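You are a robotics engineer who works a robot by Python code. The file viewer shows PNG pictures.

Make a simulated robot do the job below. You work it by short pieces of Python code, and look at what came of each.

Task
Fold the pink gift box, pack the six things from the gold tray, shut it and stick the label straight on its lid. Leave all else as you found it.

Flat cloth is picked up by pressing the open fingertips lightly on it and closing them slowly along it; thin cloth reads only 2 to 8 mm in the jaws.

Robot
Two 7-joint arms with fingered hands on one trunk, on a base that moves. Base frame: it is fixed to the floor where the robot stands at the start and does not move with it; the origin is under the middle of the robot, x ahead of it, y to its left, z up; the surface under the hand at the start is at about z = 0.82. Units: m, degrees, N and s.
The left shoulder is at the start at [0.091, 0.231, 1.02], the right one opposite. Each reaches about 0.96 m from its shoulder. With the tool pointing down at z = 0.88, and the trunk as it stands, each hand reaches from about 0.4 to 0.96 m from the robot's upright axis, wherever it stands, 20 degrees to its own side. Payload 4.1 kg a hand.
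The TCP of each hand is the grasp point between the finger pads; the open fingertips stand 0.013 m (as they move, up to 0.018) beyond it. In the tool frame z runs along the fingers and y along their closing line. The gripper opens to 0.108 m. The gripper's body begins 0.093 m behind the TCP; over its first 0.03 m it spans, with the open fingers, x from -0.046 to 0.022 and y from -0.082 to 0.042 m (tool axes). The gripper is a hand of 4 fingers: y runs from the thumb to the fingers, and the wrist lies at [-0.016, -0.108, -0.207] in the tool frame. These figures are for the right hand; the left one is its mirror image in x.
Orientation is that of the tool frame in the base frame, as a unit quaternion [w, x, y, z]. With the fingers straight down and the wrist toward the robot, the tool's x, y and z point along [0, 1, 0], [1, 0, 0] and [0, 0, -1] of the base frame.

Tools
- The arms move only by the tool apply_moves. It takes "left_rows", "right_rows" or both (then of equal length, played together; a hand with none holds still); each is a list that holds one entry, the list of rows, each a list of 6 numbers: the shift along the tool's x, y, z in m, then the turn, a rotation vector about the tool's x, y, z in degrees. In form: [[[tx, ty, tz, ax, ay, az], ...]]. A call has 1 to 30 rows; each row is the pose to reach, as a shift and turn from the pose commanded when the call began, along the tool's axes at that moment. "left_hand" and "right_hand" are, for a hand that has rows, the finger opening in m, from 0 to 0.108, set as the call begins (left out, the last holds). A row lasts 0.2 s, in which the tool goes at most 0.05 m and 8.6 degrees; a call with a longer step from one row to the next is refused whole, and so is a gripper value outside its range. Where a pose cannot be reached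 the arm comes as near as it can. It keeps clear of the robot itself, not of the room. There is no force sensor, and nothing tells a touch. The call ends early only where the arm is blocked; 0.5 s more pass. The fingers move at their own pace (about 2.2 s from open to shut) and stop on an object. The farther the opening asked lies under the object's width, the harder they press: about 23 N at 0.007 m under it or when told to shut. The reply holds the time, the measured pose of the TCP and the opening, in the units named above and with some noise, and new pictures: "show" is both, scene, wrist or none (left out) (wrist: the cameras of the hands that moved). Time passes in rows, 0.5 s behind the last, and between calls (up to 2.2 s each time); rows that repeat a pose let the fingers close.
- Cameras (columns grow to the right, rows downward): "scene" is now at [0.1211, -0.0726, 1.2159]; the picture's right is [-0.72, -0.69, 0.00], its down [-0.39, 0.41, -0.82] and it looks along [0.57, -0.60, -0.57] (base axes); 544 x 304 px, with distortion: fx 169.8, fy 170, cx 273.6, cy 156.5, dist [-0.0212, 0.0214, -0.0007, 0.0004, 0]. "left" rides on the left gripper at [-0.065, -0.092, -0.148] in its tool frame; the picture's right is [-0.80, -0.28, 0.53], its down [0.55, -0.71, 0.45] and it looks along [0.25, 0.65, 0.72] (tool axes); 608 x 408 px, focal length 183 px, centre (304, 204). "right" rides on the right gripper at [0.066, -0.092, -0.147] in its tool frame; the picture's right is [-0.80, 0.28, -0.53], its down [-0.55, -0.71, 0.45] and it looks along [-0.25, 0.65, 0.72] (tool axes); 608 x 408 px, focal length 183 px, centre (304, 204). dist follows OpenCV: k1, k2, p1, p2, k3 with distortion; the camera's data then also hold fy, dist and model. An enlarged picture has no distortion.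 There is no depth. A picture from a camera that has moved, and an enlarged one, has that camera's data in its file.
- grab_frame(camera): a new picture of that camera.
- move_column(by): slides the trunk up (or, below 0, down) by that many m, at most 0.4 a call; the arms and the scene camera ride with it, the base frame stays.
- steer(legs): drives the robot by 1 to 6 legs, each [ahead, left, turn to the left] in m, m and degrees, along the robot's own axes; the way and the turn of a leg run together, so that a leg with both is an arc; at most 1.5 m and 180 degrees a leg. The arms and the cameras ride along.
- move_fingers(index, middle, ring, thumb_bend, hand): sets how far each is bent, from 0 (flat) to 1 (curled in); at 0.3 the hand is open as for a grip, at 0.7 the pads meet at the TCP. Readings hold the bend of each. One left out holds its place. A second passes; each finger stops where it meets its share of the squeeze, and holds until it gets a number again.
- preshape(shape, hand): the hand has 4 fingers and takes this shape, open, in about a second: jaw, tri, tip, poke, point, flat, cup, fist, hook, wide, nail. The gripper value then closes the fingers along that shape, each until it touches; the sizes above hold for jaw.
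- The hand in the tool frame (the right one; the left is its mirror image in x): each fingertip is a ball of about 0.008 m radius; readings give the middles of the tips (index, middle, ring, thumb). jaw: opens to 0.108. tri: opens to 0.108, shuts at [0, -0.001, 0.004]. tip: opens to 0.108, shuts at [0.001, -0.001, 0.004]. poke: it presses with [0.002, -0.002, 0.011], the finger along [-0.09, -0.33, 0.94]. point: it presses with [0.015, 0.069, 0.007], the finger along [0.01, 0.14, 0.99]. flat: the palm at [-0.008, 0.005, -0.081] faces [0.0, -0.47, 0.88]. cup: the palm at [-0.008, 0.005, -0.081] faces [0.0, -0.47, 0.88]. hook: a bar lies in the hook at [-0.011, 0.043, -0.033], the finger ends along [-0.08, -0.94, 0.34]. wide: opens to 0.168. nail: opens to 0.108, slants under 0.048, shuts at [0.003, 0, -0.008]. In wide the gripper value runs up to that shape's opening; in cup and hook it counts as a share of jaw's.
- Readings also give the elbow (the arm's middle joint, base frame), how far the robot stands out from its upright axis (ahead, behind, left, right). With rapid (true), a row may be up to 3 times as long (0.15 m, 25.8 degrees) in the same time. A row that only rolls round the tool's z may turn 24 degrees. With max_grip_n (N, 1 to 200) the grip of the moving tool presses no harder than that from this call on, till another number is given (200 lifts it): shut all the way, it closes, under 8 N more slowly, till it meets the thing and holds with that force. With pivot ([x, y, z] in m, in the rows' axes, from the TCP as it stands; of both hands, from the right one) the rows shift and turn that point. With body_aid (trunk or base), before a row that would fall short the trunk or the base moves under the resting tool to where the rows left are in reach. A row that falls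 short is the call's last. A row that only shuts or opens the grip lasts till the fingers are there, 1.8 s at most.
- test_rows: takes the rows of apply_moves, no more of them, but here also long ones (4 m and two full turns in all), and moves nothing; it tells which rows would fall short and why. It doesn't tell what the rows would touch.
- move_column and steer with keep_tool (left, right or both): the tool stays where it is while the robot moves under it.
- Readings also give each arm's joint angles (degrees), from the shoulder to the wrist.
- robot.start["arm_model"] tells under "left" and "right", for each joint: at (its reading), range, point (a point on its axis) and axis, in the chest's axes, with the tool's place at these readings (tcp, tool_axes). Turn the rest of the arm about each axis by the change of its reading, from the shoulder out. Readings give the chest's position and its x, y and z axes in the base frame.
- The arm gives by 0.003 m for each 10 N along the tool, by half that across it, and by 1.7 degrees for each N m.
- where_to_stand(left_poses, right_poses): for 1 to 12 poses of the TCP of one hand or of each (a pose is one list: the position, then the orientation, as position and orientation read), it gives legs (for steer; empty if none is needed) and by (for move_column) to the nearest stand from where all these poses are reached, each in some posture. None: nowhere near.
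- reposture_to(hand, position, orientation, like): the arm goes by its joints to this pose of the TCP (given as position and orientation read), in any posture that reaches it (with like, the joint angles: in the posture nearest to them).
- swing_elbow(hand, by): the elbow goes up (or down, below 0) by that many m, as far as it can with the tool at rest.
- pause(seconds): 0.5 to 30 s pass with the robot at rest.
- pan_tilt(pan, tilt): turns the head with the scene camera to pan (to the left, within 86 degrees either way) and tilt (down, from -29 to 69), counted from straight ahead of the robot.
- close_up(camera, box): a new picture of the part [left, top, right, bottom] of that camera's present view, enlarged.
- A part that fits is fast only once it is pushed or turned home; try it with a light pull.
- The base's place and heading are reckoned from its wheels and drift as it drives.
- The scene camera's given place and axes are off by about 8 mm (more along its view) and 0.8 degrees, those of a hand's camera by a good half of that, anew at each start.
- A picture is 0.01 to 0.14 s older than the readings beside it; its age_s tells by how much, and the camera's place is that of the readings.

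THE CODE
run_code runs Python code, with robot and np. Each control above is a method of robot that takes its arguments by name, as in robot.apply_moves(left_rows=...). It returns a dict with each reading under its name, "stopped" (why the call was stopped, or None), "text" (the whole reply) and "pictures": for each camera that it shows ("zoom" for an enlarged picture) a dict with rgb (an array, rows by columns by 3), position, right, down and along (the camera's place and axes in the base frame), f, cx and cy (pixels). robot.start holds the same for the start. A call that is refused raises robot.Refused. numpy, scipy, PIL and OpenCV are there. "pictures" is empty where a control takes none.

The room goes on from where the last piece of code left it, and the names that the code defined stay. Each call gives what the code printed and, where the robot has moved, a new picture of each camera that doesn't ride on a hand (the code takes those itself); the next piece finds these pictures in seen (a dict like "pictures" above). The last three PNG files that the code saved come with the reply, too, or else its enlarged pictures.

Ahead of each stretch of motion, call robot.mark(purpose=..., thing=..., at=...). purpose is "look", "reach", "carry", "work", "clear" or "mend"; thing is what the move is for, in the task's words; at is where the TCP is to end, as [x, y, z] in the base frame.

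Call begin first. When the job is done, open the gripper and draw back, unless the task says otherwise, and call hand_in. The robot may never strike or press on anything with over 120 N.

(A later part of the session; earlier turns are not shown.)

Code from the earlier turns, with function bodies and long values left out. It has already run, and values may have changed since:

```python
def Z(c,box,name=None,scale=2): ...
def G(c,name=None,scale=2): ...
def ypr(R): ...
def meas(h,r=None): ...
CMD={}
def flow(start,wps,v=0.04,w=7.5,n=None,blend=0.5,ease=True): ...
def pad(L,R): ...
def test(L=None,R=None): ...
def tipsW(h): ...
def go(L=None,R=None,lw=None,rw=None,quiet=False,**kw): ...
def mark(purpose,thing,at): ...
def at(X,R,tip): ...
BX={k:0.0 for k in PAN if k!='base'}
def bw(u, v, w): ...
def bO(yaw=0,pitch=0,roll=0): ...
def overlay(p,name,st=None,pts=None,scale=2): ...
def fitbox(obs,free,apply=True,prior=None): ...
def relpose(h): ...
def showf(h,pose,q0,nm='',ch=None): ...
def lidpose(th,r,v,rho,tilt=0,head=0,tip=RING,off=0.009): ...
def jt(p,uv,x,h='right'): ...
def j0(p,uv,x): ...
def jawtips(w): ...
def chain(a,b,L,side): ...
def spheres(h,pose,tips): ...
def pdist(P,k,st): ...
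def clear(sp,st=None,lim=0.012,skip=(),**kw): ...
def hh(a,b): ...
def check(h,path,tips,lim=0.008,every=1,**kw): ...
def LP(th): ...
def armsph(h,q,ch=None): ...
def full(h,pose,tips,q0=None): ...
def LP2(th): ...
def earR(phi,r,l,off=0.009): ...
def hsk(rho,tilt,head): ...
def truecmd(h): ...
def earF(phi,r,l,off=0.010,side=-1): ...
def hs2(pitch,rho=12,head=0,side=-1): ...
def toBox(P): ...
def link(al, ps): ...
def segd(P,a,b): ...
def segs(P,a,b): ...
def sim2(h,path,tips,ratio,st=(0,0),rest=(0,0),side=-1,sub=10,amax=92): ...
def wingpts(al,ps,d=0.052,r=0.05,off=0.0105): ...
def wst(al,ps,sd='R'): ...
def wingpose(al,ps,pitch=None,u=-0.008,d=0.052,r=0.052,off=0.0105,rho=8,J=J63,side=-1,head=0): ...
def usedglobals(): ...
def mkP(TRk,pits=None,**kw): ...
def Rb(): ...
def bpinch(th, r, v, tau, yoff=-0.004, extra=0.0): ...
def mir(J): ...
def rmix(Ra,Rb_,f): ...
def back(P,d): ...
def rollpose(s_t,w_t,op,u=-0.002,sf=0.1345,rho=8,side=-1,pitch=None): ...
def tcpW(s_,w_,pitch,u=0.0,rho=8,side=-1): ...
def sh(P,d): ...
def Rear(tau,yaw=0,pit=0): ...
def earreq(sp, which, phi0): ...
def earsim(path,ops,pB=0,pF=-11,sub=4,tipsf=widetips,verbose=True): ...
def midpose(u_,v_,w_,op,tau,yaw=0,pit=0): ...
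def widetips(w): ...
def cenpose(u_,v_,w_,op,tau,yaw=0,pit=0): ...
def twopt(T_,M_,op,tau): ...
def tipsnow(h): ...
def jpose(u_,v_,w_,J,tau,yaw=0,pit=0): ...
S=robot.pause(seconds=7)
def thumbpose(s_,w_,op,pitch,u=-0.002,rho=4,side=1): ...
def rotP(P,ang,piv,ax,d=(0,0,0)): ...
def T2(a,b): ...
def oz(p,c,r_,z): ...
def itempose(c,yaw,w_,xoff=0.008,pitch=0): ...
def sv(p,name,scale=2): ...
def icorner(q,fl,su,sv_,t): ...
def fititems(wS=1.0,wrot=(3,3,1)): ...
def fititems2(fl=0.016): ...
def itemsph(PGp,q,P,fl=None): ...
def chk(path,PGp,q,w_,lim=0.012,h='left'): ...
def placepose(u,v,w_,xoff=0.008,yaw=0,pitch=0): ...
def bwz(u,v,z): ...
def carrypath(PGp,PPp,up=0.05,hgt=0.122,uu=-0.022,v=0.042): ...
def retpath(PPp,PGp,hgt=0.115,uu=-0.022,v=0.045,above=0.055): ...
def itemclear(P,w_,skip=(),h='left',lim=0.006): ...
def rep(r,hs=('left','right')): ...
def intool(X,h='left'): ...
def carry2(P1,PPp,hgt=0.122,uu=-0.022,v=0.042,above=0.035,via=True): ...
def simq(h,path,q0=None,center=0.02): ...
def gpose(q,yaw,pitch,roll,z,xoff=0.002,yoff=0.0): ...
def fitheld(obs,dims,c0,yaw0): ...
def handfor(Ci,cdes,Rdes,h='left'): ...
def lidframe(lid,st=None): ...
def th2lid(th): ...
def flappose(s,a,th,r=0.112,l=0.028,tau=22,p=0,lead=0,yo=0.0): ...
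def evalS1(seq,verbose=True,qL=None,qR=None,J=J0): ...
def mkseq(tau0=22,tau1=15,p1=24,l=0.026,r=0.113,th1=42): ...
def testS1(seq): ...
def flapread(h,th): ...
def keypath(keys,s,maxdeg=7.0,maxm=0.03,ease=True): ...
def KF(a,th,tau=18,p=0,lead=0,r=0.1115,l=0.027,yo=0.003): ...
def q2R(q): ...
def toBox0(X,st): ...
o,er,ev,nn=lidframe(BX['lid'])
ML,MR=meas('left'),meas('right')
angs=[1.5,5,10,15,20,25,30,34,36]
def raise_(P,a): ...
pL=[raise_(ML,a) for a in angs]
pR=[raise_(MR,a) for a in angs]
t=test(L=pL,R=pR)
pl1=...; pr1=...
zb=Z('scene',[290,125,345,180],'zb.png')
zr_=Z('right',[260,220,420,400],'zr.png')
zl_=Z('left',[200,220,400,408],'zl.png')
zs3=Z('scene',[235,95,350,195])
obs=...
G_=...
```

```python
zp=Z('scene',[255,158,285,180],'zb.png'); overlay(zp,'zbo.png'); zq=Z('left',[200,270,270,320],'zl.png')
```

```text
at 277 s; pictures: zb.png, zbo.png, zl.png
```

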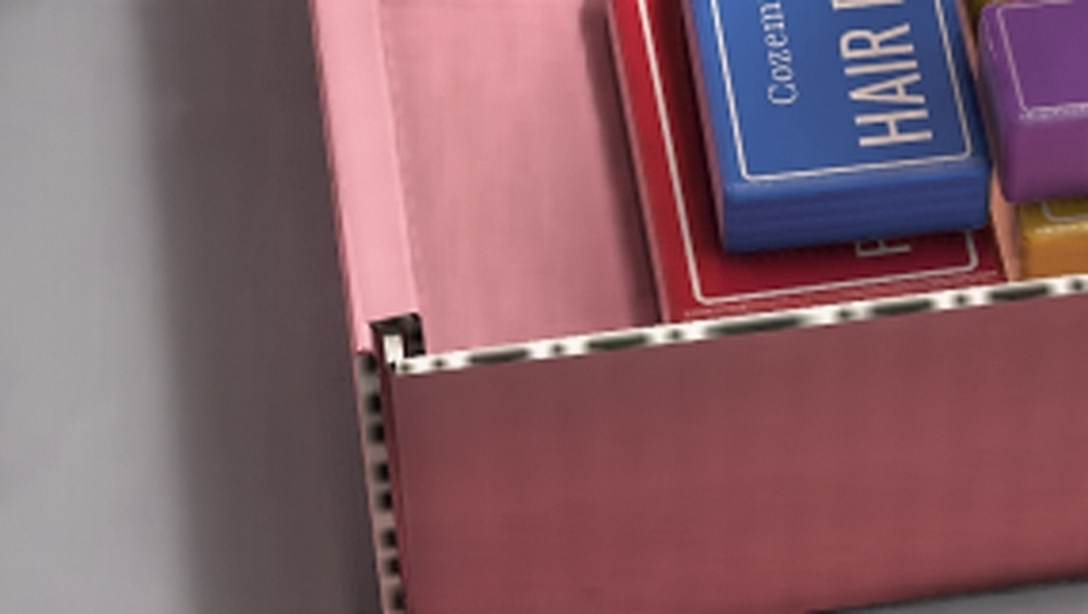

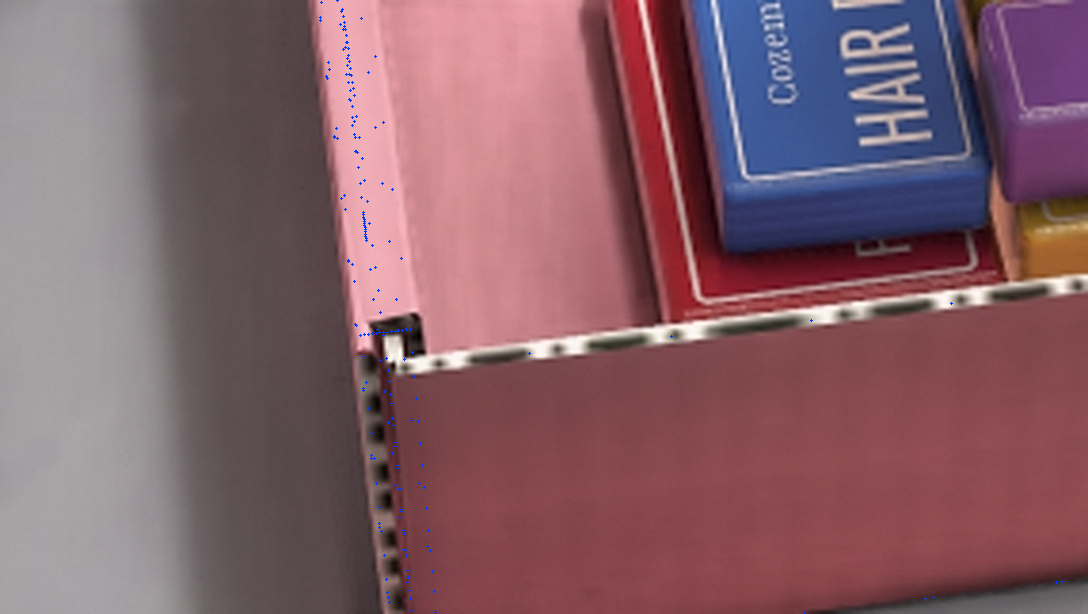

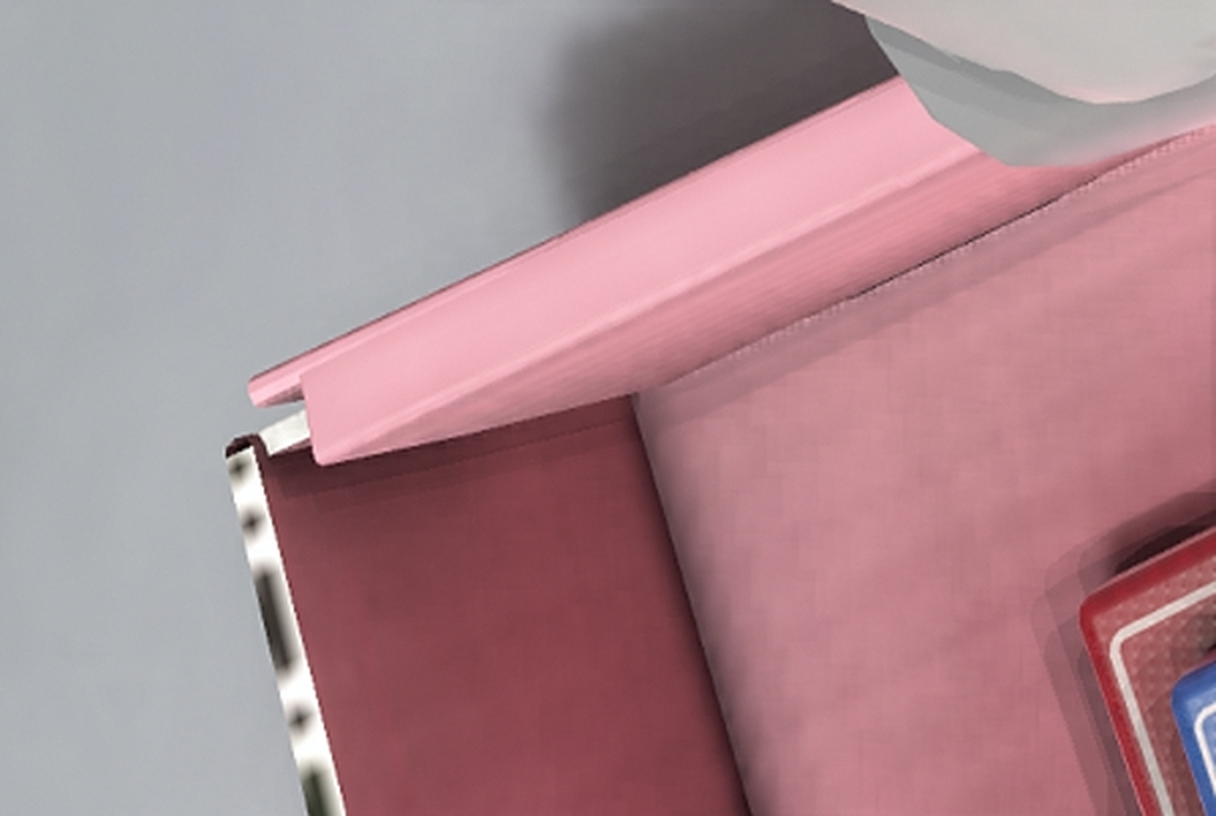

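```python
stR=dict(lid=-2,dL=55,dR=57)
def chk2(h,path,w_,lim=0.01,skip=(),q0=None,**kw):
    q=np.array(q0 if q0 is not None else S[h+'_joint angles']); out=[]
    for i,P in enumerate(path):
        J=jawtips(w_(i) if callable(w_) else w_); sp,q,e=full(h,P,mir(J) if h=='left' else J,q); out.append(sp)
        c=clear(sp,lim=lim,skip=skip,**kw)
        if c or e>0.002: print('  ',h[0],i,np.round(toBox(P[0]),3),c,'' if e<0.002 else 'IK %.3f'%e)
    print('  q end',np.round(q)); return out
PGr=(bwz(-0.002,-0.053,0.0185),bO(0,0,0))
L0=CMD['left']; R0_=CMD['right']
pL=[L0]+flow(L0,[sh(back(L0,0.045),Rb()@[-0.012,0.008,0]),(bwz(-0.025,0.08,0.2),rmix(L0[1],PGr[1],0.45)),(bwz(-0.012,-0.035,0.135),rmix(L0[1],PGr[1],0.95)),sh(PGr,(0,0,0.03))],v=0.04)+[sh(PGr,(0,0,0.016)),sh(PGr,(0,0,0.005)),PGr]
RW0=tcpW(0.235,0.135,-40,u=-0.002,rho=6)
pR=[R0_]+flow(R0_,[sh(back(R0_,0.045),Rb()@[-0.012,-0.012,0]),(bwz(-0.005,-0.2,0.2),rmix(R0_[1],RW0[1],0.6)),RW0],v=0.03)
pL,pR=pad(pL,pR); print(len(pL))
a=chk2('left',pL,lambda i:min(0.097,0.01*i+0.03),**stR); b=chk2('right',pR,lambda i:min(0.06,0.01*i+0.03),**stR)
print([hh(x,y) for x,y in zip(a,b)][::2]); t=test(L=pL,R=pR)
```

```text
20
   l 0 [0.055 0.123 0.171] dL~m8(in)-7 
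   l 1 [0.043 0.133 0.186] dL~m8(out)-1 
   l 3 [0.011 0.129 0.206] dL~i8(out)9 
   l 4 [0.002 0.117 0.205] dL~i8(in)9 
   l 18 [-0.002 -0.053  0.023] base~i8(in)9 
   l 19 [-0.002 -0.053  0.018] base~i8(in)4 table~i8 6 
  q end [  98.   12. -103.   77. -117.   66.  -74.]
   r 0 [ 0.053 -0.113  0.172] dR~i8(out)-9 
   r 1 [ 0.045 -0.12   0.183] dR~m8(in)-4 
   r 2 [ 0.029 -0.135  0.201] dR~i8(out)8 
  q end [ 75.  72. -78.  84. -83.  73. -71.]
['w0/w0 95', 'w0/w0 139', 'cam/w0 192', 'cam/w0 214', 'cam/w0 205', 'cam/w0 169', 'cam/flange 142', 'cam/t1 123', 'cam/t2 100', 'cam/t2 96']
every row is in reach
left fingertips at the last pose, as now bent (base frame): [[0.535, -0.719, 0.835], [0.54, -0.701, 0.834], [0.539, -0.684, 0.838], [0.522, -0.713, 0.835]]
right fingertips at the last pose, as now bent (base frame): [[0.538, -0.896, 0.951], [0.519, -0.896, 0.946], [0.503, -0.898, 0.949], [0.53, -0.885, 0.959]]
at 277 s; pictures: scene
```

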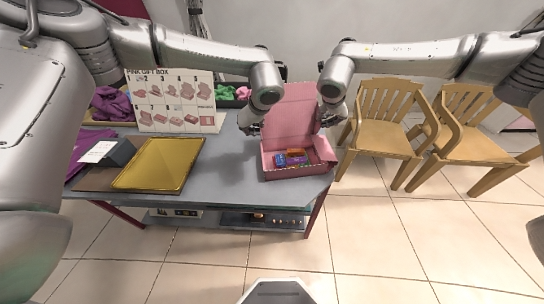

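```python
pL1,pR1=pL[:-3],pR[:-3]
mark('mend','green hair mask box',PGr[0]); go(L=pL1,R=pR1,lw=0.097,rw=0.06)
BX.update(stR)
zF=Z('left',[230,120,400,335],'zC.png'); pr1=G('right'); overlay(pr1,'ro.png'); zb=Z('scene',[235,75,365,195]); overlay(zb,'zbo.png')
```

```text
t 283.2 stopped None chest z 1.1907
  l [ 0.0064 -0.1306  0.0488] [7.5 0.1 0.2] err mm [-0.1 -0.2  0.3] deg 0.3 w 0.097 wide [0.34, 0.34, 0.34, 0.34]
     tips [[-0.0091, 0.0552, 0.0041], [0.0086, 0.0564, 0.0046], [0.0266, 0.0571, -0.0001], [0.0067, -0.0553, 0.0027]] q [100.1, 13.7, -101.6, 79.1, -115.5, 67.1, -75.4] elb [-0.14  0.15  0.44]
  r [ 0.0328 -0.3108  0.135 ] [-82.1 -40.    5.9] err mm [ 1.7 -0.  -0. ] deg 0.2 w 0.0604 jaw [0.48, 0.48, 0.48, 0.48]
     tips [[0.0094, 0.0376, 0.0044], [-0.0103, 0.0378, 0.0035], [-0.0272, 0.0376, -0.0007], [-0.004, -0.0381, 0.0029]] q [73.5, 71.9, -76.8, 85.0, -83.7, 73.8, -69.9] elb [-0.28 -0.55  0.41]
at 283 s; pictures: scene, zC.png, ro.png, zbo.png
```

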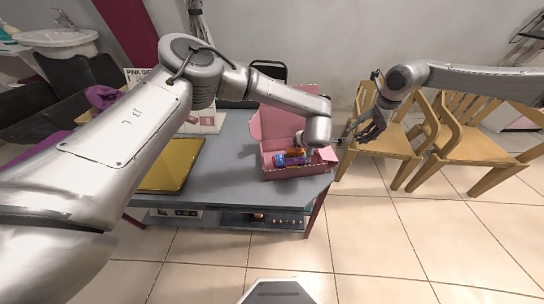

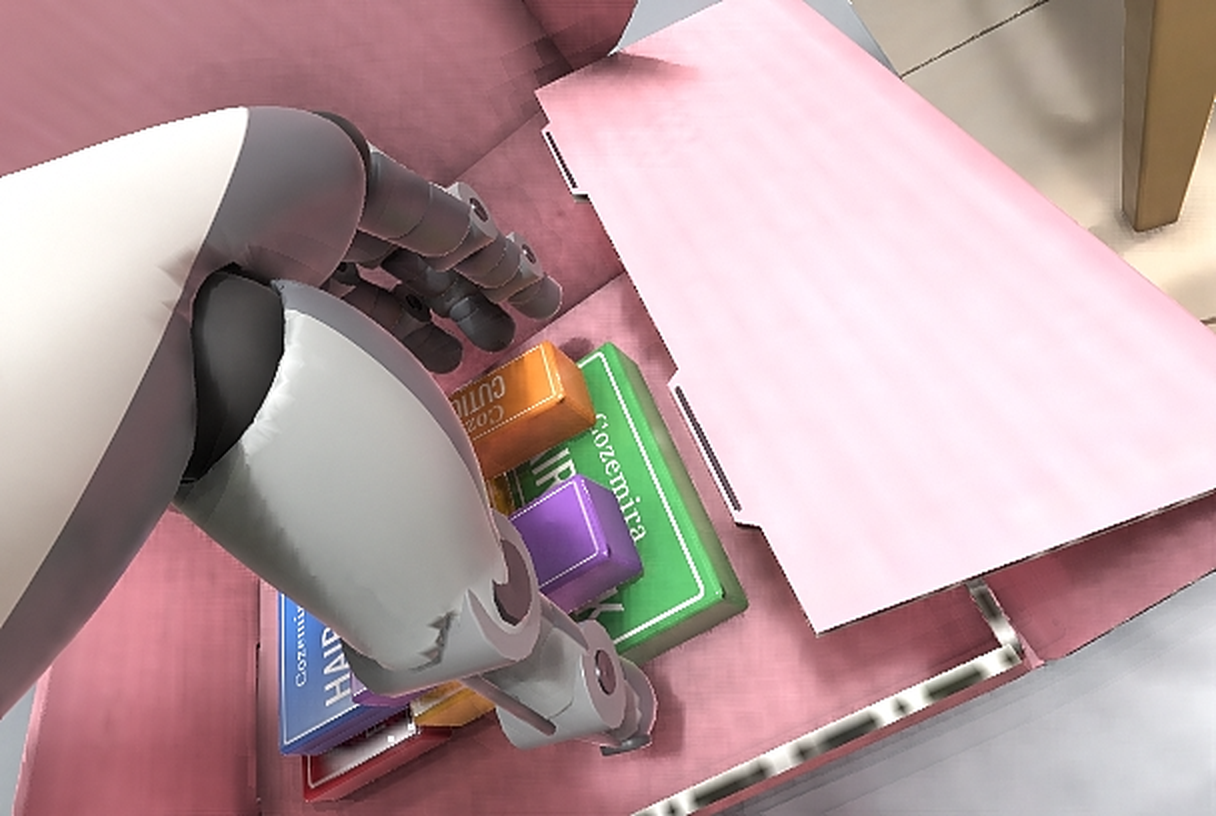

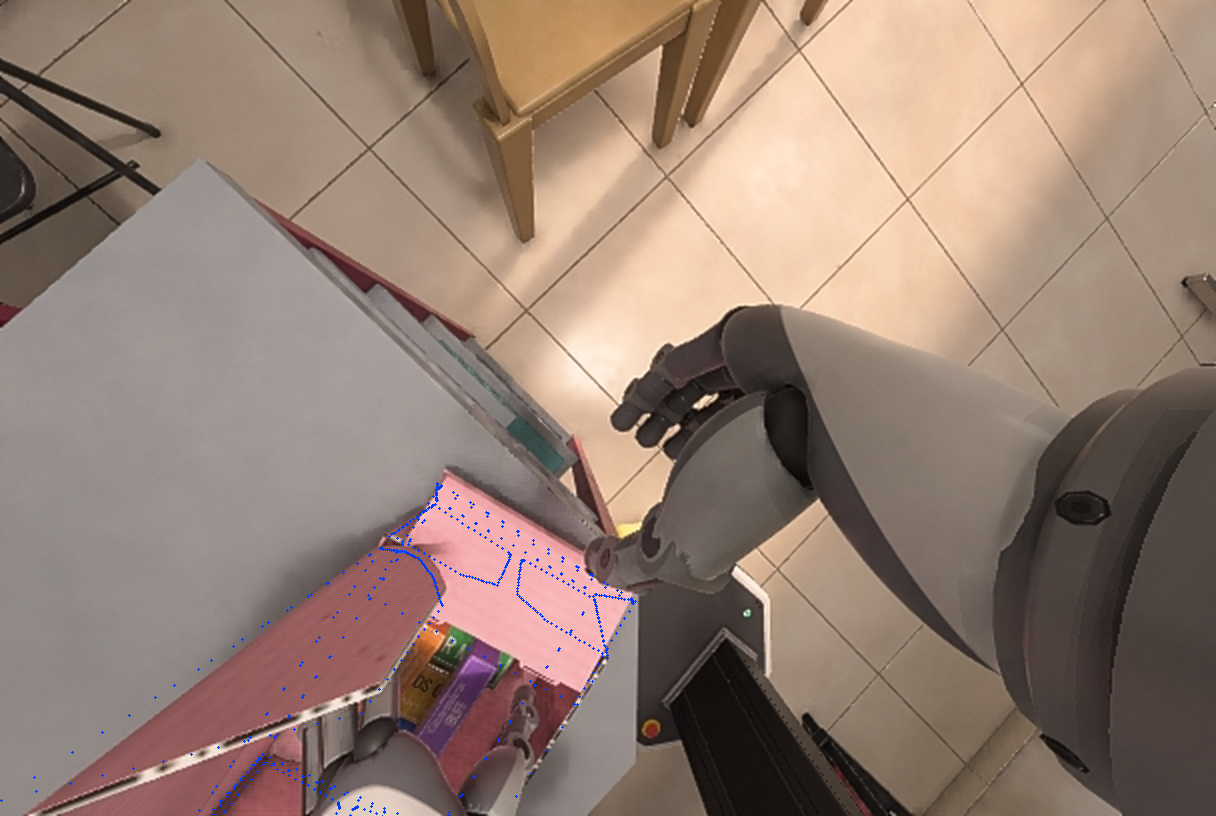

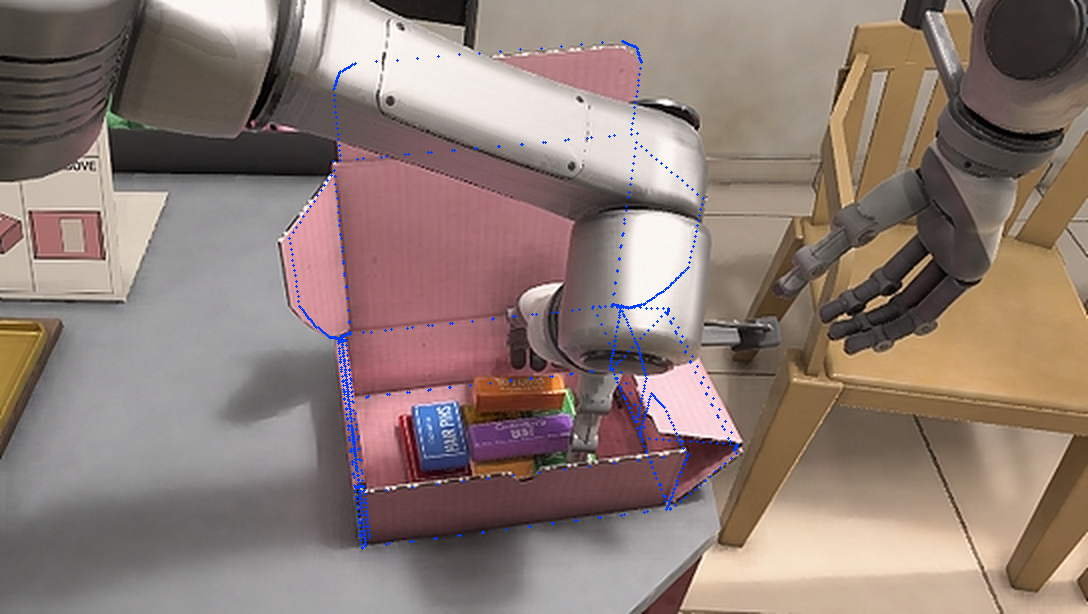

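```python
cs=[toBox(oz(zF,*c,0.021)) for c in ((608,342),(724,602))]; print(np.round(cs,4),'orange far',np.round(toBox(oz(zF,548,341,0.043)),4),'purple',np.round(toBox(oz(zF,580,476,0.042)),4))
uc=np.mean(cs,0)[0]
if abs(uc+0.002)<0.005:
    PGr=(bwz(uc,-0.052,0.0185),bO(0,0,0))
    go(L=[sh(PGr,(0,0,0.016)),sh(PGr,(0,0,0.005)),PGr],quiet=True)
    go(L=[PGr],lw=0.075,max_grip_n=14)
    if 0.077<S['left_grip_width']<0.088:
        ev=Rb()@[0,1,0]; pa=[sh(PGr,ev*d) for d in (0.003,0.009,0.015,0.019,0.021)]
        mark('mend','the packed things',pa[-1][0]); go(L=pa)
    zF=Z('left',[230,120,400,335],'zC.png'); zb=Z('scene',[235,75,365,195]); overlay(zb,'zbo.png')
```

```text
[[ 0.0446 -0.0693  0.021 ]
 [-0.043  -0.0699  0.021 ]] orange far [ 0.0402 -0.0585  0.043 ] purple [-0.0046 -0.0536  0.042 ]
t 284.3 stopped None chest z 1.1907
t 285.6 stopped None chest z 1.1907
  l [ 0.01   -0.1297  0.0176] [ 7.7 -0.1  0.1] err mm [ 0.8 -0.6 -0.9] deg 0.1 w 0.0813 wide [0.4, 0.4, 0.4, 0.4]
     tips [[-0.0075, 0.0478, 0.0039], [0.0103, 0.0489, 0.0039], [0.0277, 0.0477, -0.0008], [0.0054, -0.0486, 0.0033]] q [97.5, 12.1, -103.0, 76.8, -117.6, 65.6, -74.6] elb [-0.14  0.15  0.42]
  r [ 0.0329 -0.3109  0.1349] [-82.1 -40.1   5.8] err mm [ 1.8 -0.1 -0.1] deg 0.3 w 0.0604 jaw [0.48, 0.48, 0.48, 0.48]
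     tips [[0.0094, 0.0376, 0.0044], [-0.0103, 0.0378, 0.0035], [-0.0272, 0.0376, -0.0007], [-0.004, -0.0381, 0.0029]] q [73.5, 71.9, -76.8, 85.0, -83.6, 73.8, -70.0] elb [-0.28 -0.55  0.41]
t 287.1 stopped None chest z 1.1907
  l [ 0.0063 -0.1081  0.0179] [ 7.7 -0.1  0.1] err mm [-0.1  0.1 -0.6] deg 0.1 w 0.0824 wide [0.4, 0.4, 0.4, 0.39]
     tips [[-0.0075, 0.0478, 0.0039], [0.0103, 0.0481, 0.0043], [0.0277, 0.0477, -0.0008], [0.0054, -0.0486, 0.0033]] q [97.6, 14.8, -103.8, 80.6, -118.6, 65.3, -73.0] elb [-0.14  0.16  0.42]
  r [ 0.0328 -0.3109  0.1349] [-82.1 -40.1   5.8] err mm [ 1.7 -0.1 -0.1] deg 0.3 w 0.0604 jaw [0.48, 0.48, 0.48, 0.48]
     tips [[0.0094, 0.0376, 0.0044], [-0.0103, 0.0378, 0.0035], [-0.0272, 0.0376, -0.0007], [-0.004, -0.0381, 0.0029]] q [73.5, 71.9, -76.8, 85.0, -83.6, 73.8, -70.0] elb [-0.28 -0.55  0.41]
at 287 s; pictures: scene, zC.png, zbo.png
```

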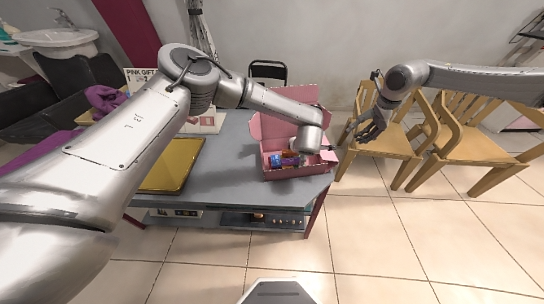

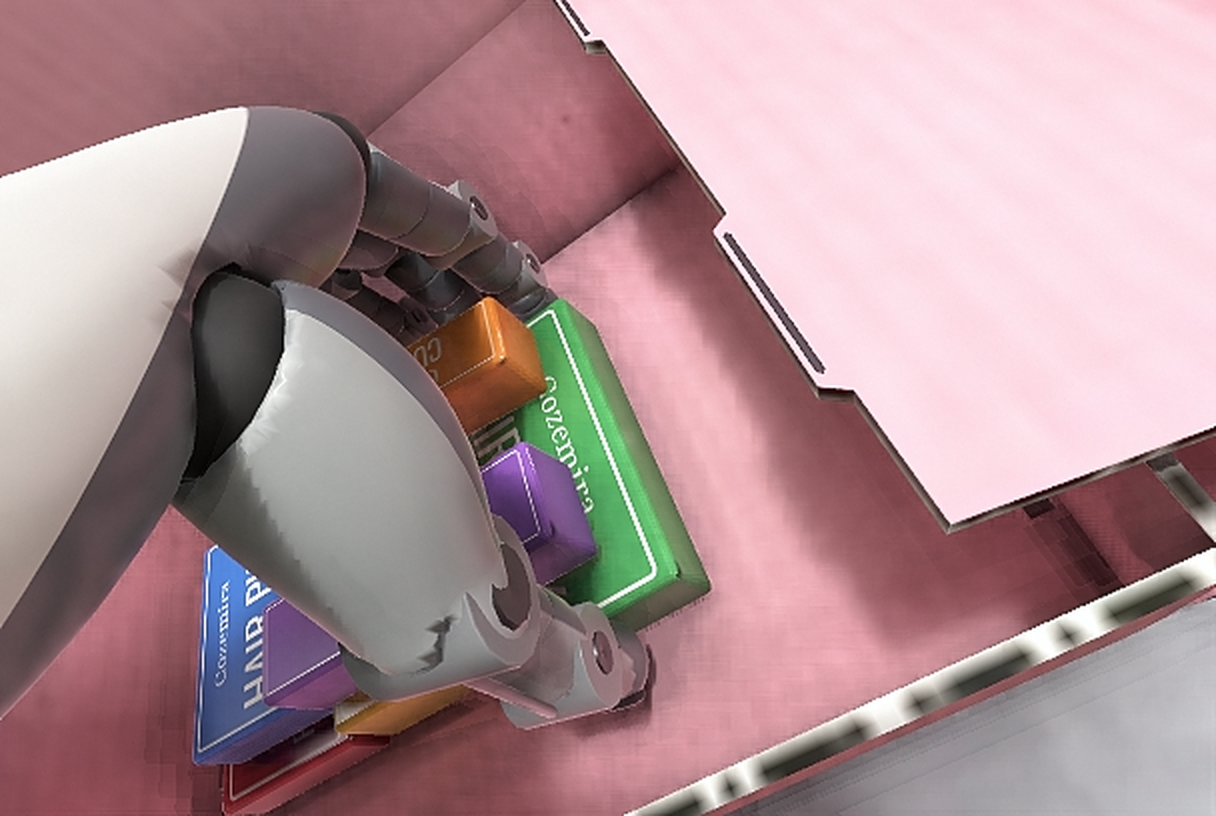

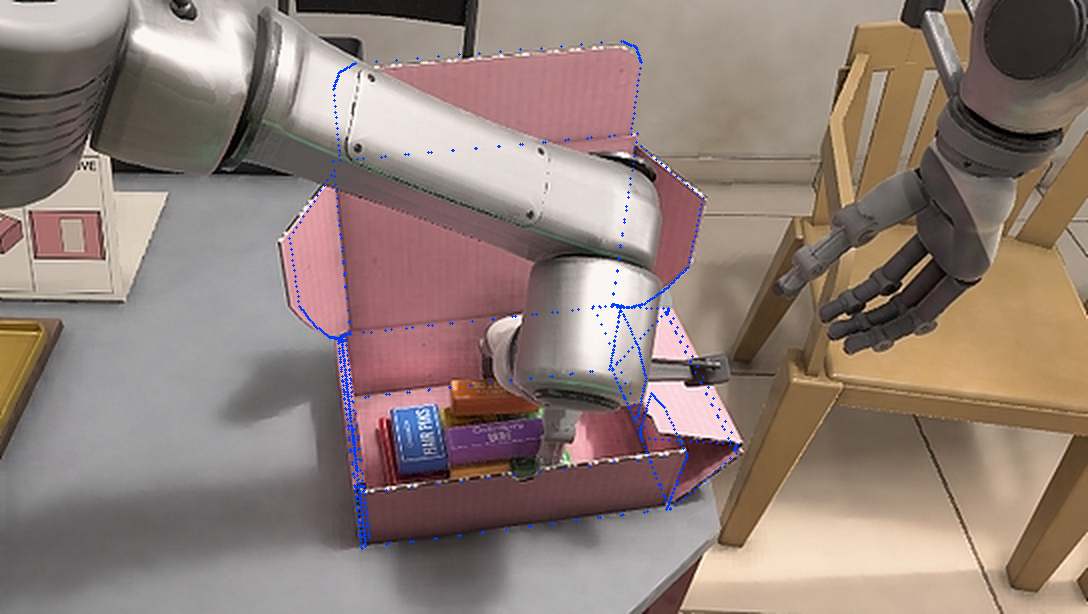

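```python
BX['dL']=47; BX['lid']=-1
def fpose(s_,w_,op,pitch,u=0.008,rho=5):
    J=jawtips(op); return at(bw(u+J[1][0],-s_,w_),hs2(pitch,rho,0,-1),J[1])
def sec(P,op): 
    T=np.array([toBox(P[0]+P[1]@t) for t in jawtips(op)]); return np.round(np.c_[T[:,0],-T[:,1],T[:,2]],4).tolist()
W1=fpose(0.168,0.047,0.064,-41); W2=fpose(0.1345,0.040,0.064,-35); W4=fpose(0.1345,0.024,0.03,-6)
print(sec(W1,0.064)); print(sec(W2,0.064)); print(sec(W4,0.03))
LP=(bwz(0.0,0.058,0.0115),bO(-3,0,0))
pL=[CMD['left']]+flow(CMD['left'],[sh(CMD['left'],(0,0,0.015)),sh(LP,(0,0,0.02)),sh(LP,(0,0,0.005))],v=0.03)+[LP]
pR=flow(CMD['right'],[sh(W1,Rb()@[0,-0.02,0.02]),W1],v=0.025)
pR=[CMD['right']]*(len(pL)-len(pR))+pR
a=chk2('left',pL,0.097,lim=0.006); b=chk2('right',pR,0.064,lim=0.008); print([hh(x,y) for x,y in zip(a,b)])
qR=simq('right',pR)[-1][0]
for P,op,kw in ((W2,0.064,dict(sR=90,tR=35,iR=75)),(W4,0.03,dict(sR=90,tR=70,iR=88)),(fpose(0.134,0.022,0.01,-3),0.01,dict(sR=90,tR=90,iR=90))):
    sp,qR,e=full('right',P,jawtips(op),qR); print(np.round(qR),round(e,4),hh(a[-1],sp),clear(sp,lim=0.012,**kw))
t=test(L=pL,R=pR)
```

```text
[[0.0167, 0.168, 0.0486], [-0.0018, 0.168, 0.047], [-0.0202, 0.1706, 0.0484], [-0.0003, 0.109, 0.0999]]
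[[0.0167, 0.1345, 0.0416], [-0.0018, 0.1345, 0.04], [-0.0202, 0.1368, 0.0417], [0.0002, 0.0704, 0.0865]]
[[0.0167, 0.1345, 0.0256], [-0.0018, 0.1345, 0.024], [-0.0203, 0.1349, 0.0264], [0.0062, 0.0899, 0.0304]]
   l 0 [ 0.001 -0.031  0.018] base~i8(in)4 
   l 6 [0.    0.058 0.016] base~i8(in)2 table~i8 4 
   l 7 [0.    0.058 0.011] base~i8(in)-3 table~i8 -1 
  q end [  97.   27. -108.   95. -125.   62.  -70.]
   r 6 [ 0.005 -0.147  0.083] sR~i8(out)7 tR~i8(out)7 
   r 7 [ 0.005 -0.141  0.077] sR~i8(out)5 iR~t3(out)5 
  q end [ 73.  61. -79.  86. -88.  71. -59.]
['cam/t3 107', 'cam/t3 110', 'cam/t3 123', 'cam/t2 131', 'cam/t2 139', 'cam/t2 139', 'cam/t2 130', 'cam/t2 126']
[ 77.  55. -82.  87. -94.  74. -49.] 0.0001 palm/t3 101 eFR~m8(out)4 eBR~i8(out)3 sR~m8(out)0 iR~t3(out)12
[  85.   40.  -94.   83. -108.   91.  -33.] 0.0 w3/w0 5 lid~cam(in)11 eFR~r8(out)4 eBR~i8(out)3 sR~i8(out)0 iR~t3(out)-2
[  85.   39.  -96.   83. -109.   92.  -33.] 0.0 w3/w0 6 lid~cam(in)10 eFR~r8(out)3 eBR~i8(out)3 sR~m8(out)0 tR~tb3(out)9 iR~t3(out)-2
every row is in reach
left fingertips at the last pose, as now bent (base frame): [[0.586, -0.613, 0.827], [0.587, -0.595, 0.827], [0.588, -0.578, 0.831], [0.491, -0.592, 0.828]]
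right fingertips at the last pose, as now bent (base frame): [[0.55, -0.826, 0.87], [0.531, -0.826, 0.867], [0.514, -0.828, 0.869], [0.535, -0.77, 0.918]]
at 287 s; pictures: scene
```

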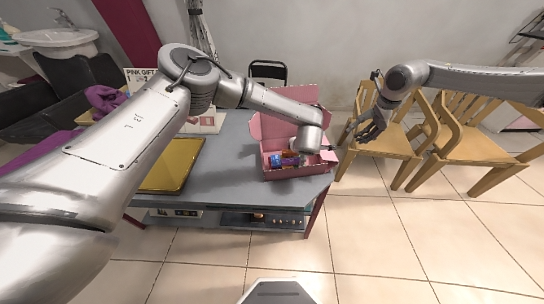

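```python
Rm=bO(0,0,-13); Jl=mir(jawtips(0.097)); low=(Jl@Rm.T)[:,2]; print(np.round(low,4))
LP=(bwz(0.0,0.044,0.0025+0.008-low.min()-0.004),Rm)
pL=[CMD['left']]+flow(CMD['left'],[sh(CMD['left'],(0,0,0.012)),sh(LP,(0,0,0.018)),sh(LP,(0,0,0.005))],v=0.03)+[LP]
W1=fpose(0.167,0.047,0.064,-41,rho=8); W2=fpose(0.1345,0.040,0.064,-35,rho=8); W4=fpose(0.1345,0.024,0.03,-7,rho=8)
pR=flow(CMD['right'],[sh(W1,Rb()@[0,-0.02,0.02]),W1],v=0.025)
pR=[CMD['right']]*(len(pL)-len(pR))+pR
a=chk2('left',pL,0.097,lim=0.008); b=chk2('right',pR,0.064,lim=0.008); print([hh(x,y) for x,y in zip(a,b)])
qR=simq('right',pR)[-1][0]
for P,op,kw in ((W2,0.064,dict(sR=90,tR=35,iR=75)),(W4,0.03,dict(sR=90,tR=70,iR=88)),(fpose(0.134,0.022,0.01,-4,rho=8),0.01,dict(sR=90,tR=90,iR=90))):
    sp,qR,e=full('right',P,jawtips(op),qR); print(np.round(qR),round(e,4),hh(a[-1],sp),clear(sp,lim=0.012,**kw),sec(P,op))
t=test(L=pL,R=pR)
```

```text
[-0.0019 -0.0061 -0.0063 -0.0043]
   l 0 [ 0.001 -0.031  0.018] base~i8(in)4 table~i8 6 
   l 5 [0.    0.044 0.018] base~r8(in)2 table~r8 4 
   l 6 [0.    0.044 0.013] base~r8(in)-3 table~r8 -1 
  q end [  94.   31. -105.   99. -134.   57.  -58.]
   r 5 [ 0.004 -0.146  0.083] sR~i8(out)6 tR~i8(out)6 
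   r 6 [ 0.004 -0.14   0.077] sR~i8(out)3 iR~t3(out)5 
  q end [ 73.  62. -79.  89. -90.  68. -56.]
['cam/t3 107', 'cam/t2 107', 'cam/t2 124', 'cam/t2 142', 'cam/t2 152', 'cam/t2 143', 'cam/t2 139']
[ 76.  57. -82.  90. -96.  72. -46.] 0.0001 cam/flange 107 eFR~m8(out)4 eBR~i8(out)3 sR~m8(out)0 iR~t3(out)12 [[0.0166, 0.1345, 0.0426], [-0.0018, 0.1345, 0.04], [-0.0203, 0.1368, 0.0407], [-0.0022, 0.0704, 0.0865]]
[  84.   42.  -93.   86. -110.   90.  -31.] 0.0 cam/w0 29 eFR~m8(out)4 eBR~i8(out)3 sR~i8(out)0 iR~t3(out)-2 [[0.0166, 0.1345, 0.0266], [-0.0018, 0.1345, 0.024], [-0.0204, 0.135, 0.0254], [0.0058, 0.09, 0.0316]]
[  84.   41.  -95.   86. -111.   91.  -30.] 0.0 cam/w0 23 eFR~r8(out)3 eBR~i8(out)3 sR~i8(out)0 tR~tb3(out)8 iR~t3(out)-2 [[0.0166, 0.134, 0.0246], [-0.0018, 0.134, 0.022], [-0.0204, 0.1343, 0.0234], [0.0078, 0.1091, 0.0261]]
every row is in reach
left fingertips at the last pose, as now bent (base frame): [[0.586, -0.625, 0.831], [0.586, -0.607, 0.827], [0.587, -0.59, 0.827], [0.49, -0.609, 0.829]]
right fingertips at the last pose, as now bent (base frame): [[0.55, -0.825, 0.871], [0.531, -0.825, 0.868], [0.514, -0.828, 0.868], [0.532, -0.769, 0.918]]
at 287 s; pictures: scene
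```

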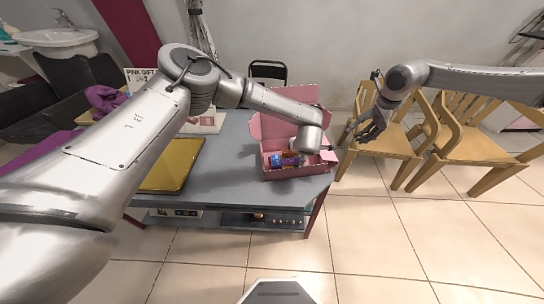

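```python
mark('mend',"gift box's right side wall",W2[0]); go(L=pL,R=pR,lw=0.097,rw=0.064,max_grip_n=200)
go(R=flow(W1,[W2],v=0.009))
pl1=G('left','l.png'); zb=Z('scene',[270,115,360,190],'zb.png'); zr_=Z('right',[230,180,420,380],'zr.png')
```

```text
t 289.9 stopped None chest z 1.1938
  l [-0.005  -0.0332  0.0167] [  7.6   0.8 -13.1] err mm [-0.5  0.8  3.9] deg 0.8 w 0.0976 wide [0.34, 0.35, 0.34, 0.33]
     tips [[-0.0098, 0.0563, 0.0038], [0.0092, 0.0556, 0.0033], [0.0273, 0.0561, -0.0001], [0.0074, -0.0556, 0.0028]] q [93.2, 30.5, -104.4, 99.2, -134.6, 58.0, -57.7] elb [-0.14  0.27  0.43]
  r [ 0.0257 -0.2152  0.0771] [-82.2 -40.8   8. ] err mm [1.6 0.5 0.1] deg 0.2 w 0.0637 jaw [0.46, 0.46, 0.46, 0.47]
     tips [[0.0087, 0.0399, 0.0039], [-0.0106, 0.0394, 0.0037], [-0.0267, 0.0397, 0.0006], [-0.0035, -0.0396, 0.0035]] q [72.4, 62.6, -79.6, 89.4, -90.9, 67.0, -56.1] elb [-0.24 -0.51  0.38]
t 291.6 stopped None chest z 1.1938
  l [-0.0053 -0.0338  0.0171] [  7.7   1.  -12.8] err mm [-0.8  0.2  4.3] deg 1.0 w 0.0982 wide [0.34, 0.34, 0.34, 0.33]
     tips [[-0.0098, 0.0563, 0.0038], [0.0101, 0.0556, 0.0043], [0.0273, 0.0561, -0.0001], [0.0074, -0.0556, 0.0028]] q [93.3, 30.4, -104.4, 99.3, -134.8, 58.2, -57.5] elb [-0.14  0.27  0.43]
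  r [ 0.0216 -0.1818  0.0683] [-82.2 -34.6   7.7] err mm [ 1.9 -1.3  1.3] deg 0.5 w 0.0643 jaw [0.46, 0.46, 0.46, 0.46]
     tips [[0.0087, 0.0399, 0.0039], [-0.0106, 0.0394, 0.0037], [-0.0267, 0.0397, 0.0006], [-0.0035, -0.0396, 0.0035]] q [76.1, 56.7, -82.2, 90.7, -97.0, 71.6, -46.0] elb [-0.2  -0.48  0.39]
at 292 s; pictures: scene, l.png, zb.png, zr.png
```

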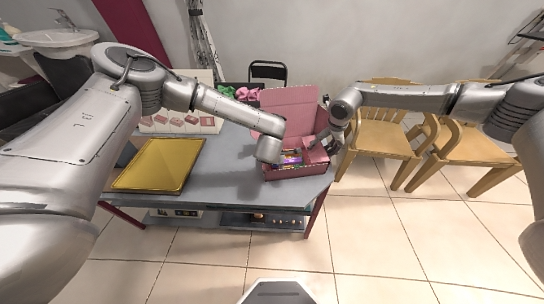

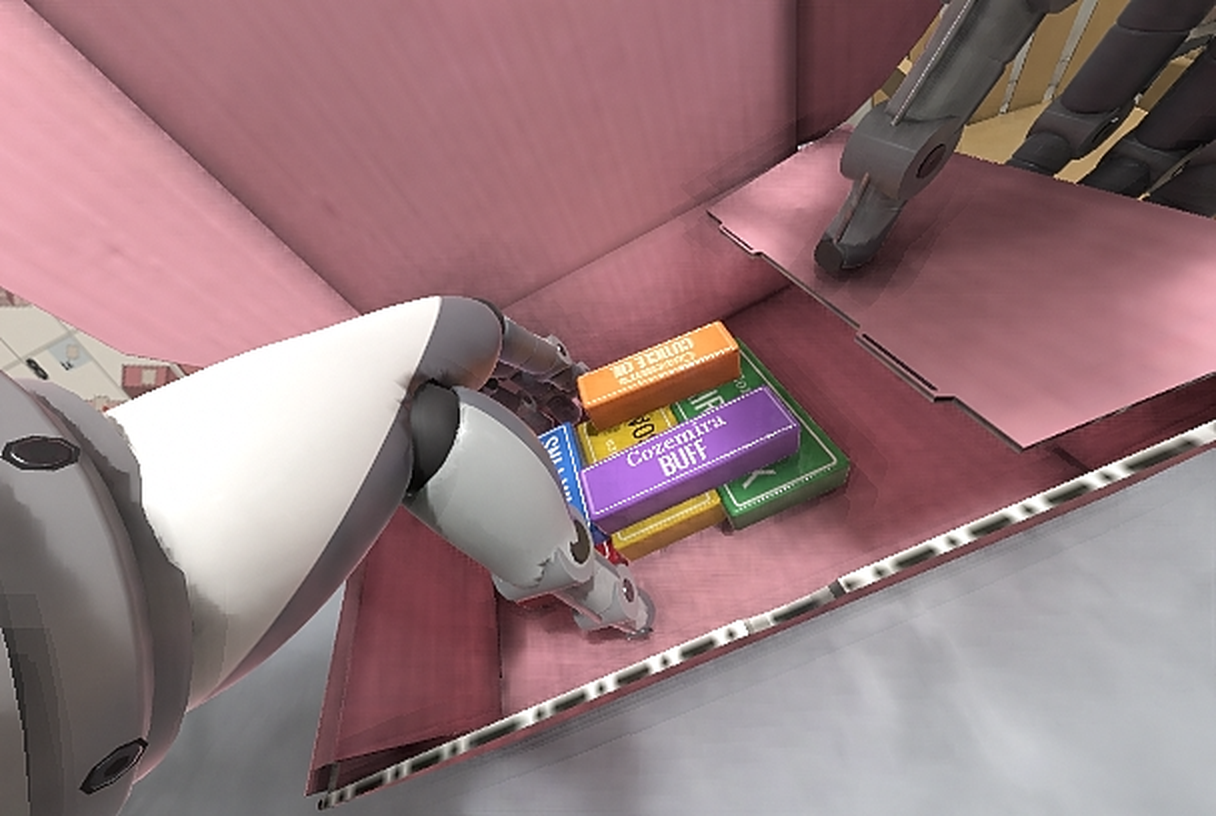

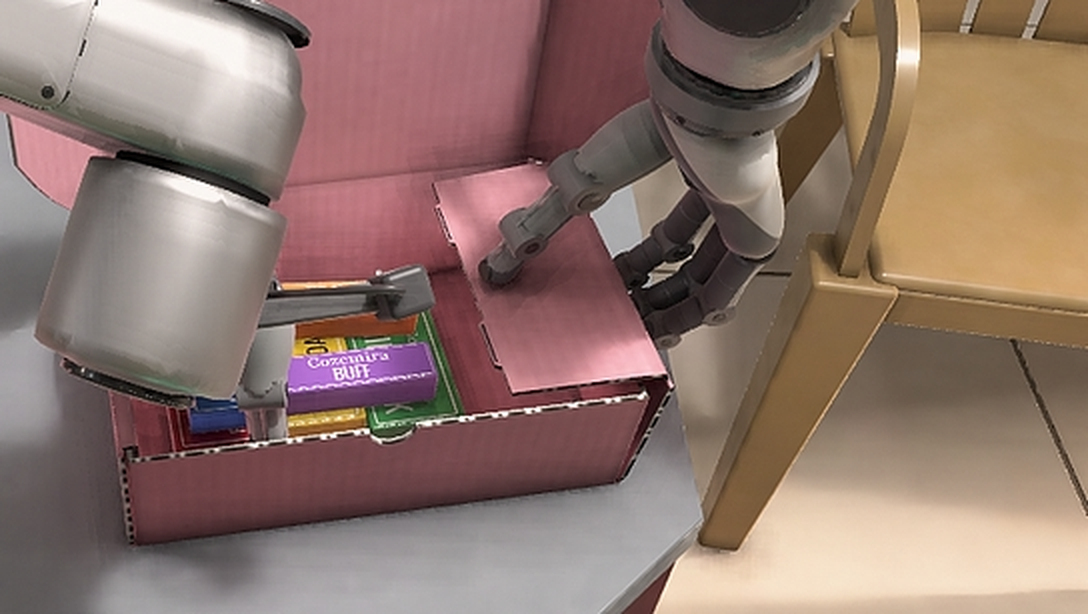

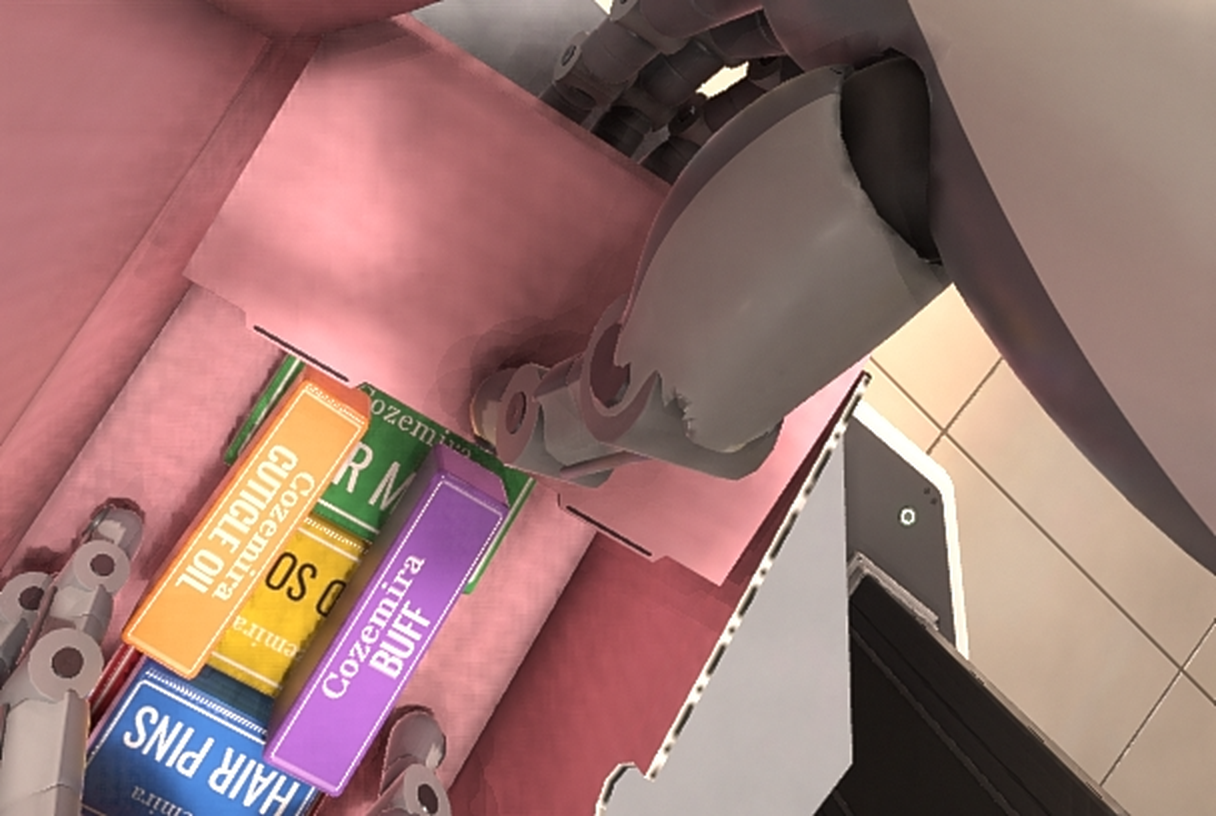

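```python
BX.update(sR=85,tR=30,iR=70)
obs=[(zb,'iR',0.0736,-0.2755,433,183),(zb,'iR',-0.0736,-0.2755,511,391),(zb,'iR',-0.077,-0.2045,667,374),(zb,'sR',-0.0805,-0.198,672,390),(zb,'F',-0.1525,-0.121,648,394),(zb,'F',-0.0795,-0.121,618,482),(zb,'F',-0.1525,0.121,131,461),(zb,'F',-0.0795,0.121,134,544),
 (zr_,'iR',0.0736,-0.2755,184,275),(zr_,'iR',-0.0736,-0.2755,721,585),(zr_,'F',-0.1525,-0.121,867,375),
 (pl1,'iR',0.0736,-0.2755,708,211),(pl1,'iR',-0.0736,-0.2755,1023,447),(pl1,'F',-0.1525,0.121,322,804),(pl1,'lid',0.153,-0.113,797,148)]
st=fitbox(obs,['x','y','yaw','iR','tR','sR','F','B'])
print(np.round([[toBox(t)[0],-toBox(t)[1],t[2]] for t in tipsW('right')],4))
print('green',np.round(toBox(oz(pl1,847,458,0.021)),4),'purple',np.round(toBox(oz(pl1,770,386,0.042)),4),'orange',np.round(toBox(oz(pl1,722,321,0.043)),4))
```

```text
{'x': np.float64(0.0036), 'y': np.float64(-0.0776), 'yaw': np.float64(8.0), 'iR': np.float64(72.0), 'tR': np.float64(26.8), 'sR': np.float64(83.9), 'F': np.float64(87.4), 'B': np.float64(81.1)} res mm [1.4 1.7 0.8 0.4 1.7 1.4 0.6 2.  3.9 1.8 1.  1.2 1.  1.5 3.3]
[[ 0.0154  0.1364  0.0438]
 [-0.0038  0.136   0.0417]
 [-0.0201  0.1379  0.0419]
 [-0.0026  0.0711  0.0873]]
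green [-0.0383 -0.0528  0.021 ] purple [-0.0063 -0.0402  0.042 ] orange [ 0.0397 -0.0428  0.043 ]
at 292 s; pictures: none, as the robot has not moved
```

```python
pR=[fpose(0.133,0.040,0.043,-33,rho=8),fpose(0.132,0.037,0.032,-27,rho=8),fpose(0.1315,0.033,0.03,-20.5,rho=8),fpose(0.1315,0.027,0.03,-14,rho=8),fpose(0.1315,0.021,0.03,-8,rho=8),fpose(0.1315,0.017,0.03,-6,rho=8)]
print(sec(pR[-1],0.03)); t=test(R=pR)
if 'short' not in t['text']:
    mark('mend',"gift box's right inner wall",pR[-1][0]); go(R=pR,rw=0.03)
    print(np.round([[toBox(t)[0],-toBox(t)[1],t[2]] for t in tipsW('right')],4))
    pl1=G('left','l.png'); zb=Z('scene',[290,130,350,185],'zb.png')
```

```text
[[0.0166, 0.1315, 0.0196], [-0.0018, 0.1315, 0.017], [-0.0204, 0.1319, 0.0184], [0.0059, 0.0869, 0.0238]]
every row is in reach
right fingertips at the last pose, as now bent (base frame): [[0.554, -0.809, 0.837], [0.535, -0.809, 0.835], [0.518, -0.809, 0.836], [0.542, -0.729, 0.845]]
t 293.5 stopped None chest z 1.1906
  l [-0.0049 -0.0345  0.0175] [  7.7   0.9 -13.1] err mm [-0.4 -0.5  4.7] deg 0.9 w 0.0987 wide [0.34, 0.34, 0.34, 0.33]
     tips [[-0.0098, 0.0563, 0.0038], [0.0101, 0.0556, 0.0043], [0.0273, 0.0561, -0.0001], [0.0074, -0.0556, 0.0028]] q [93.7, 30.5, -104.5, 99.5, -134.4, 58.0, -57.5] elb [-0.14  0.27  0.43]
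  r [ 0.027  -0.1838  0.0241] [-81.9  -6.1   7.9] err mm [ 1.3  1.3 -0.5] deg 0.2 w 0.0373 jaw [0.59, 0.56, 0.54, 0.58]
     tips [[0.0082, 0.0227, 0.0027], [-0.0104, 0.0273, 0.0033], [-0.0281, 0.0301, -0.0002], [-0.0007, -0.0205, 0.0018]] q [84.1, 40.9, -94.6, 85.9, -110.5, 89.3, -30.0] elb [-0.15 -0.38  0.39]
[[ 0.0173  0.1307  0.0202]
 [-0.0009  0.1353  0.0166]
 [-0.0189  0.1385  0.0173]
 [ 0.0077  0.0879  0.0244]]
at 294 s; pictures: scene, l.png, zb.png
```

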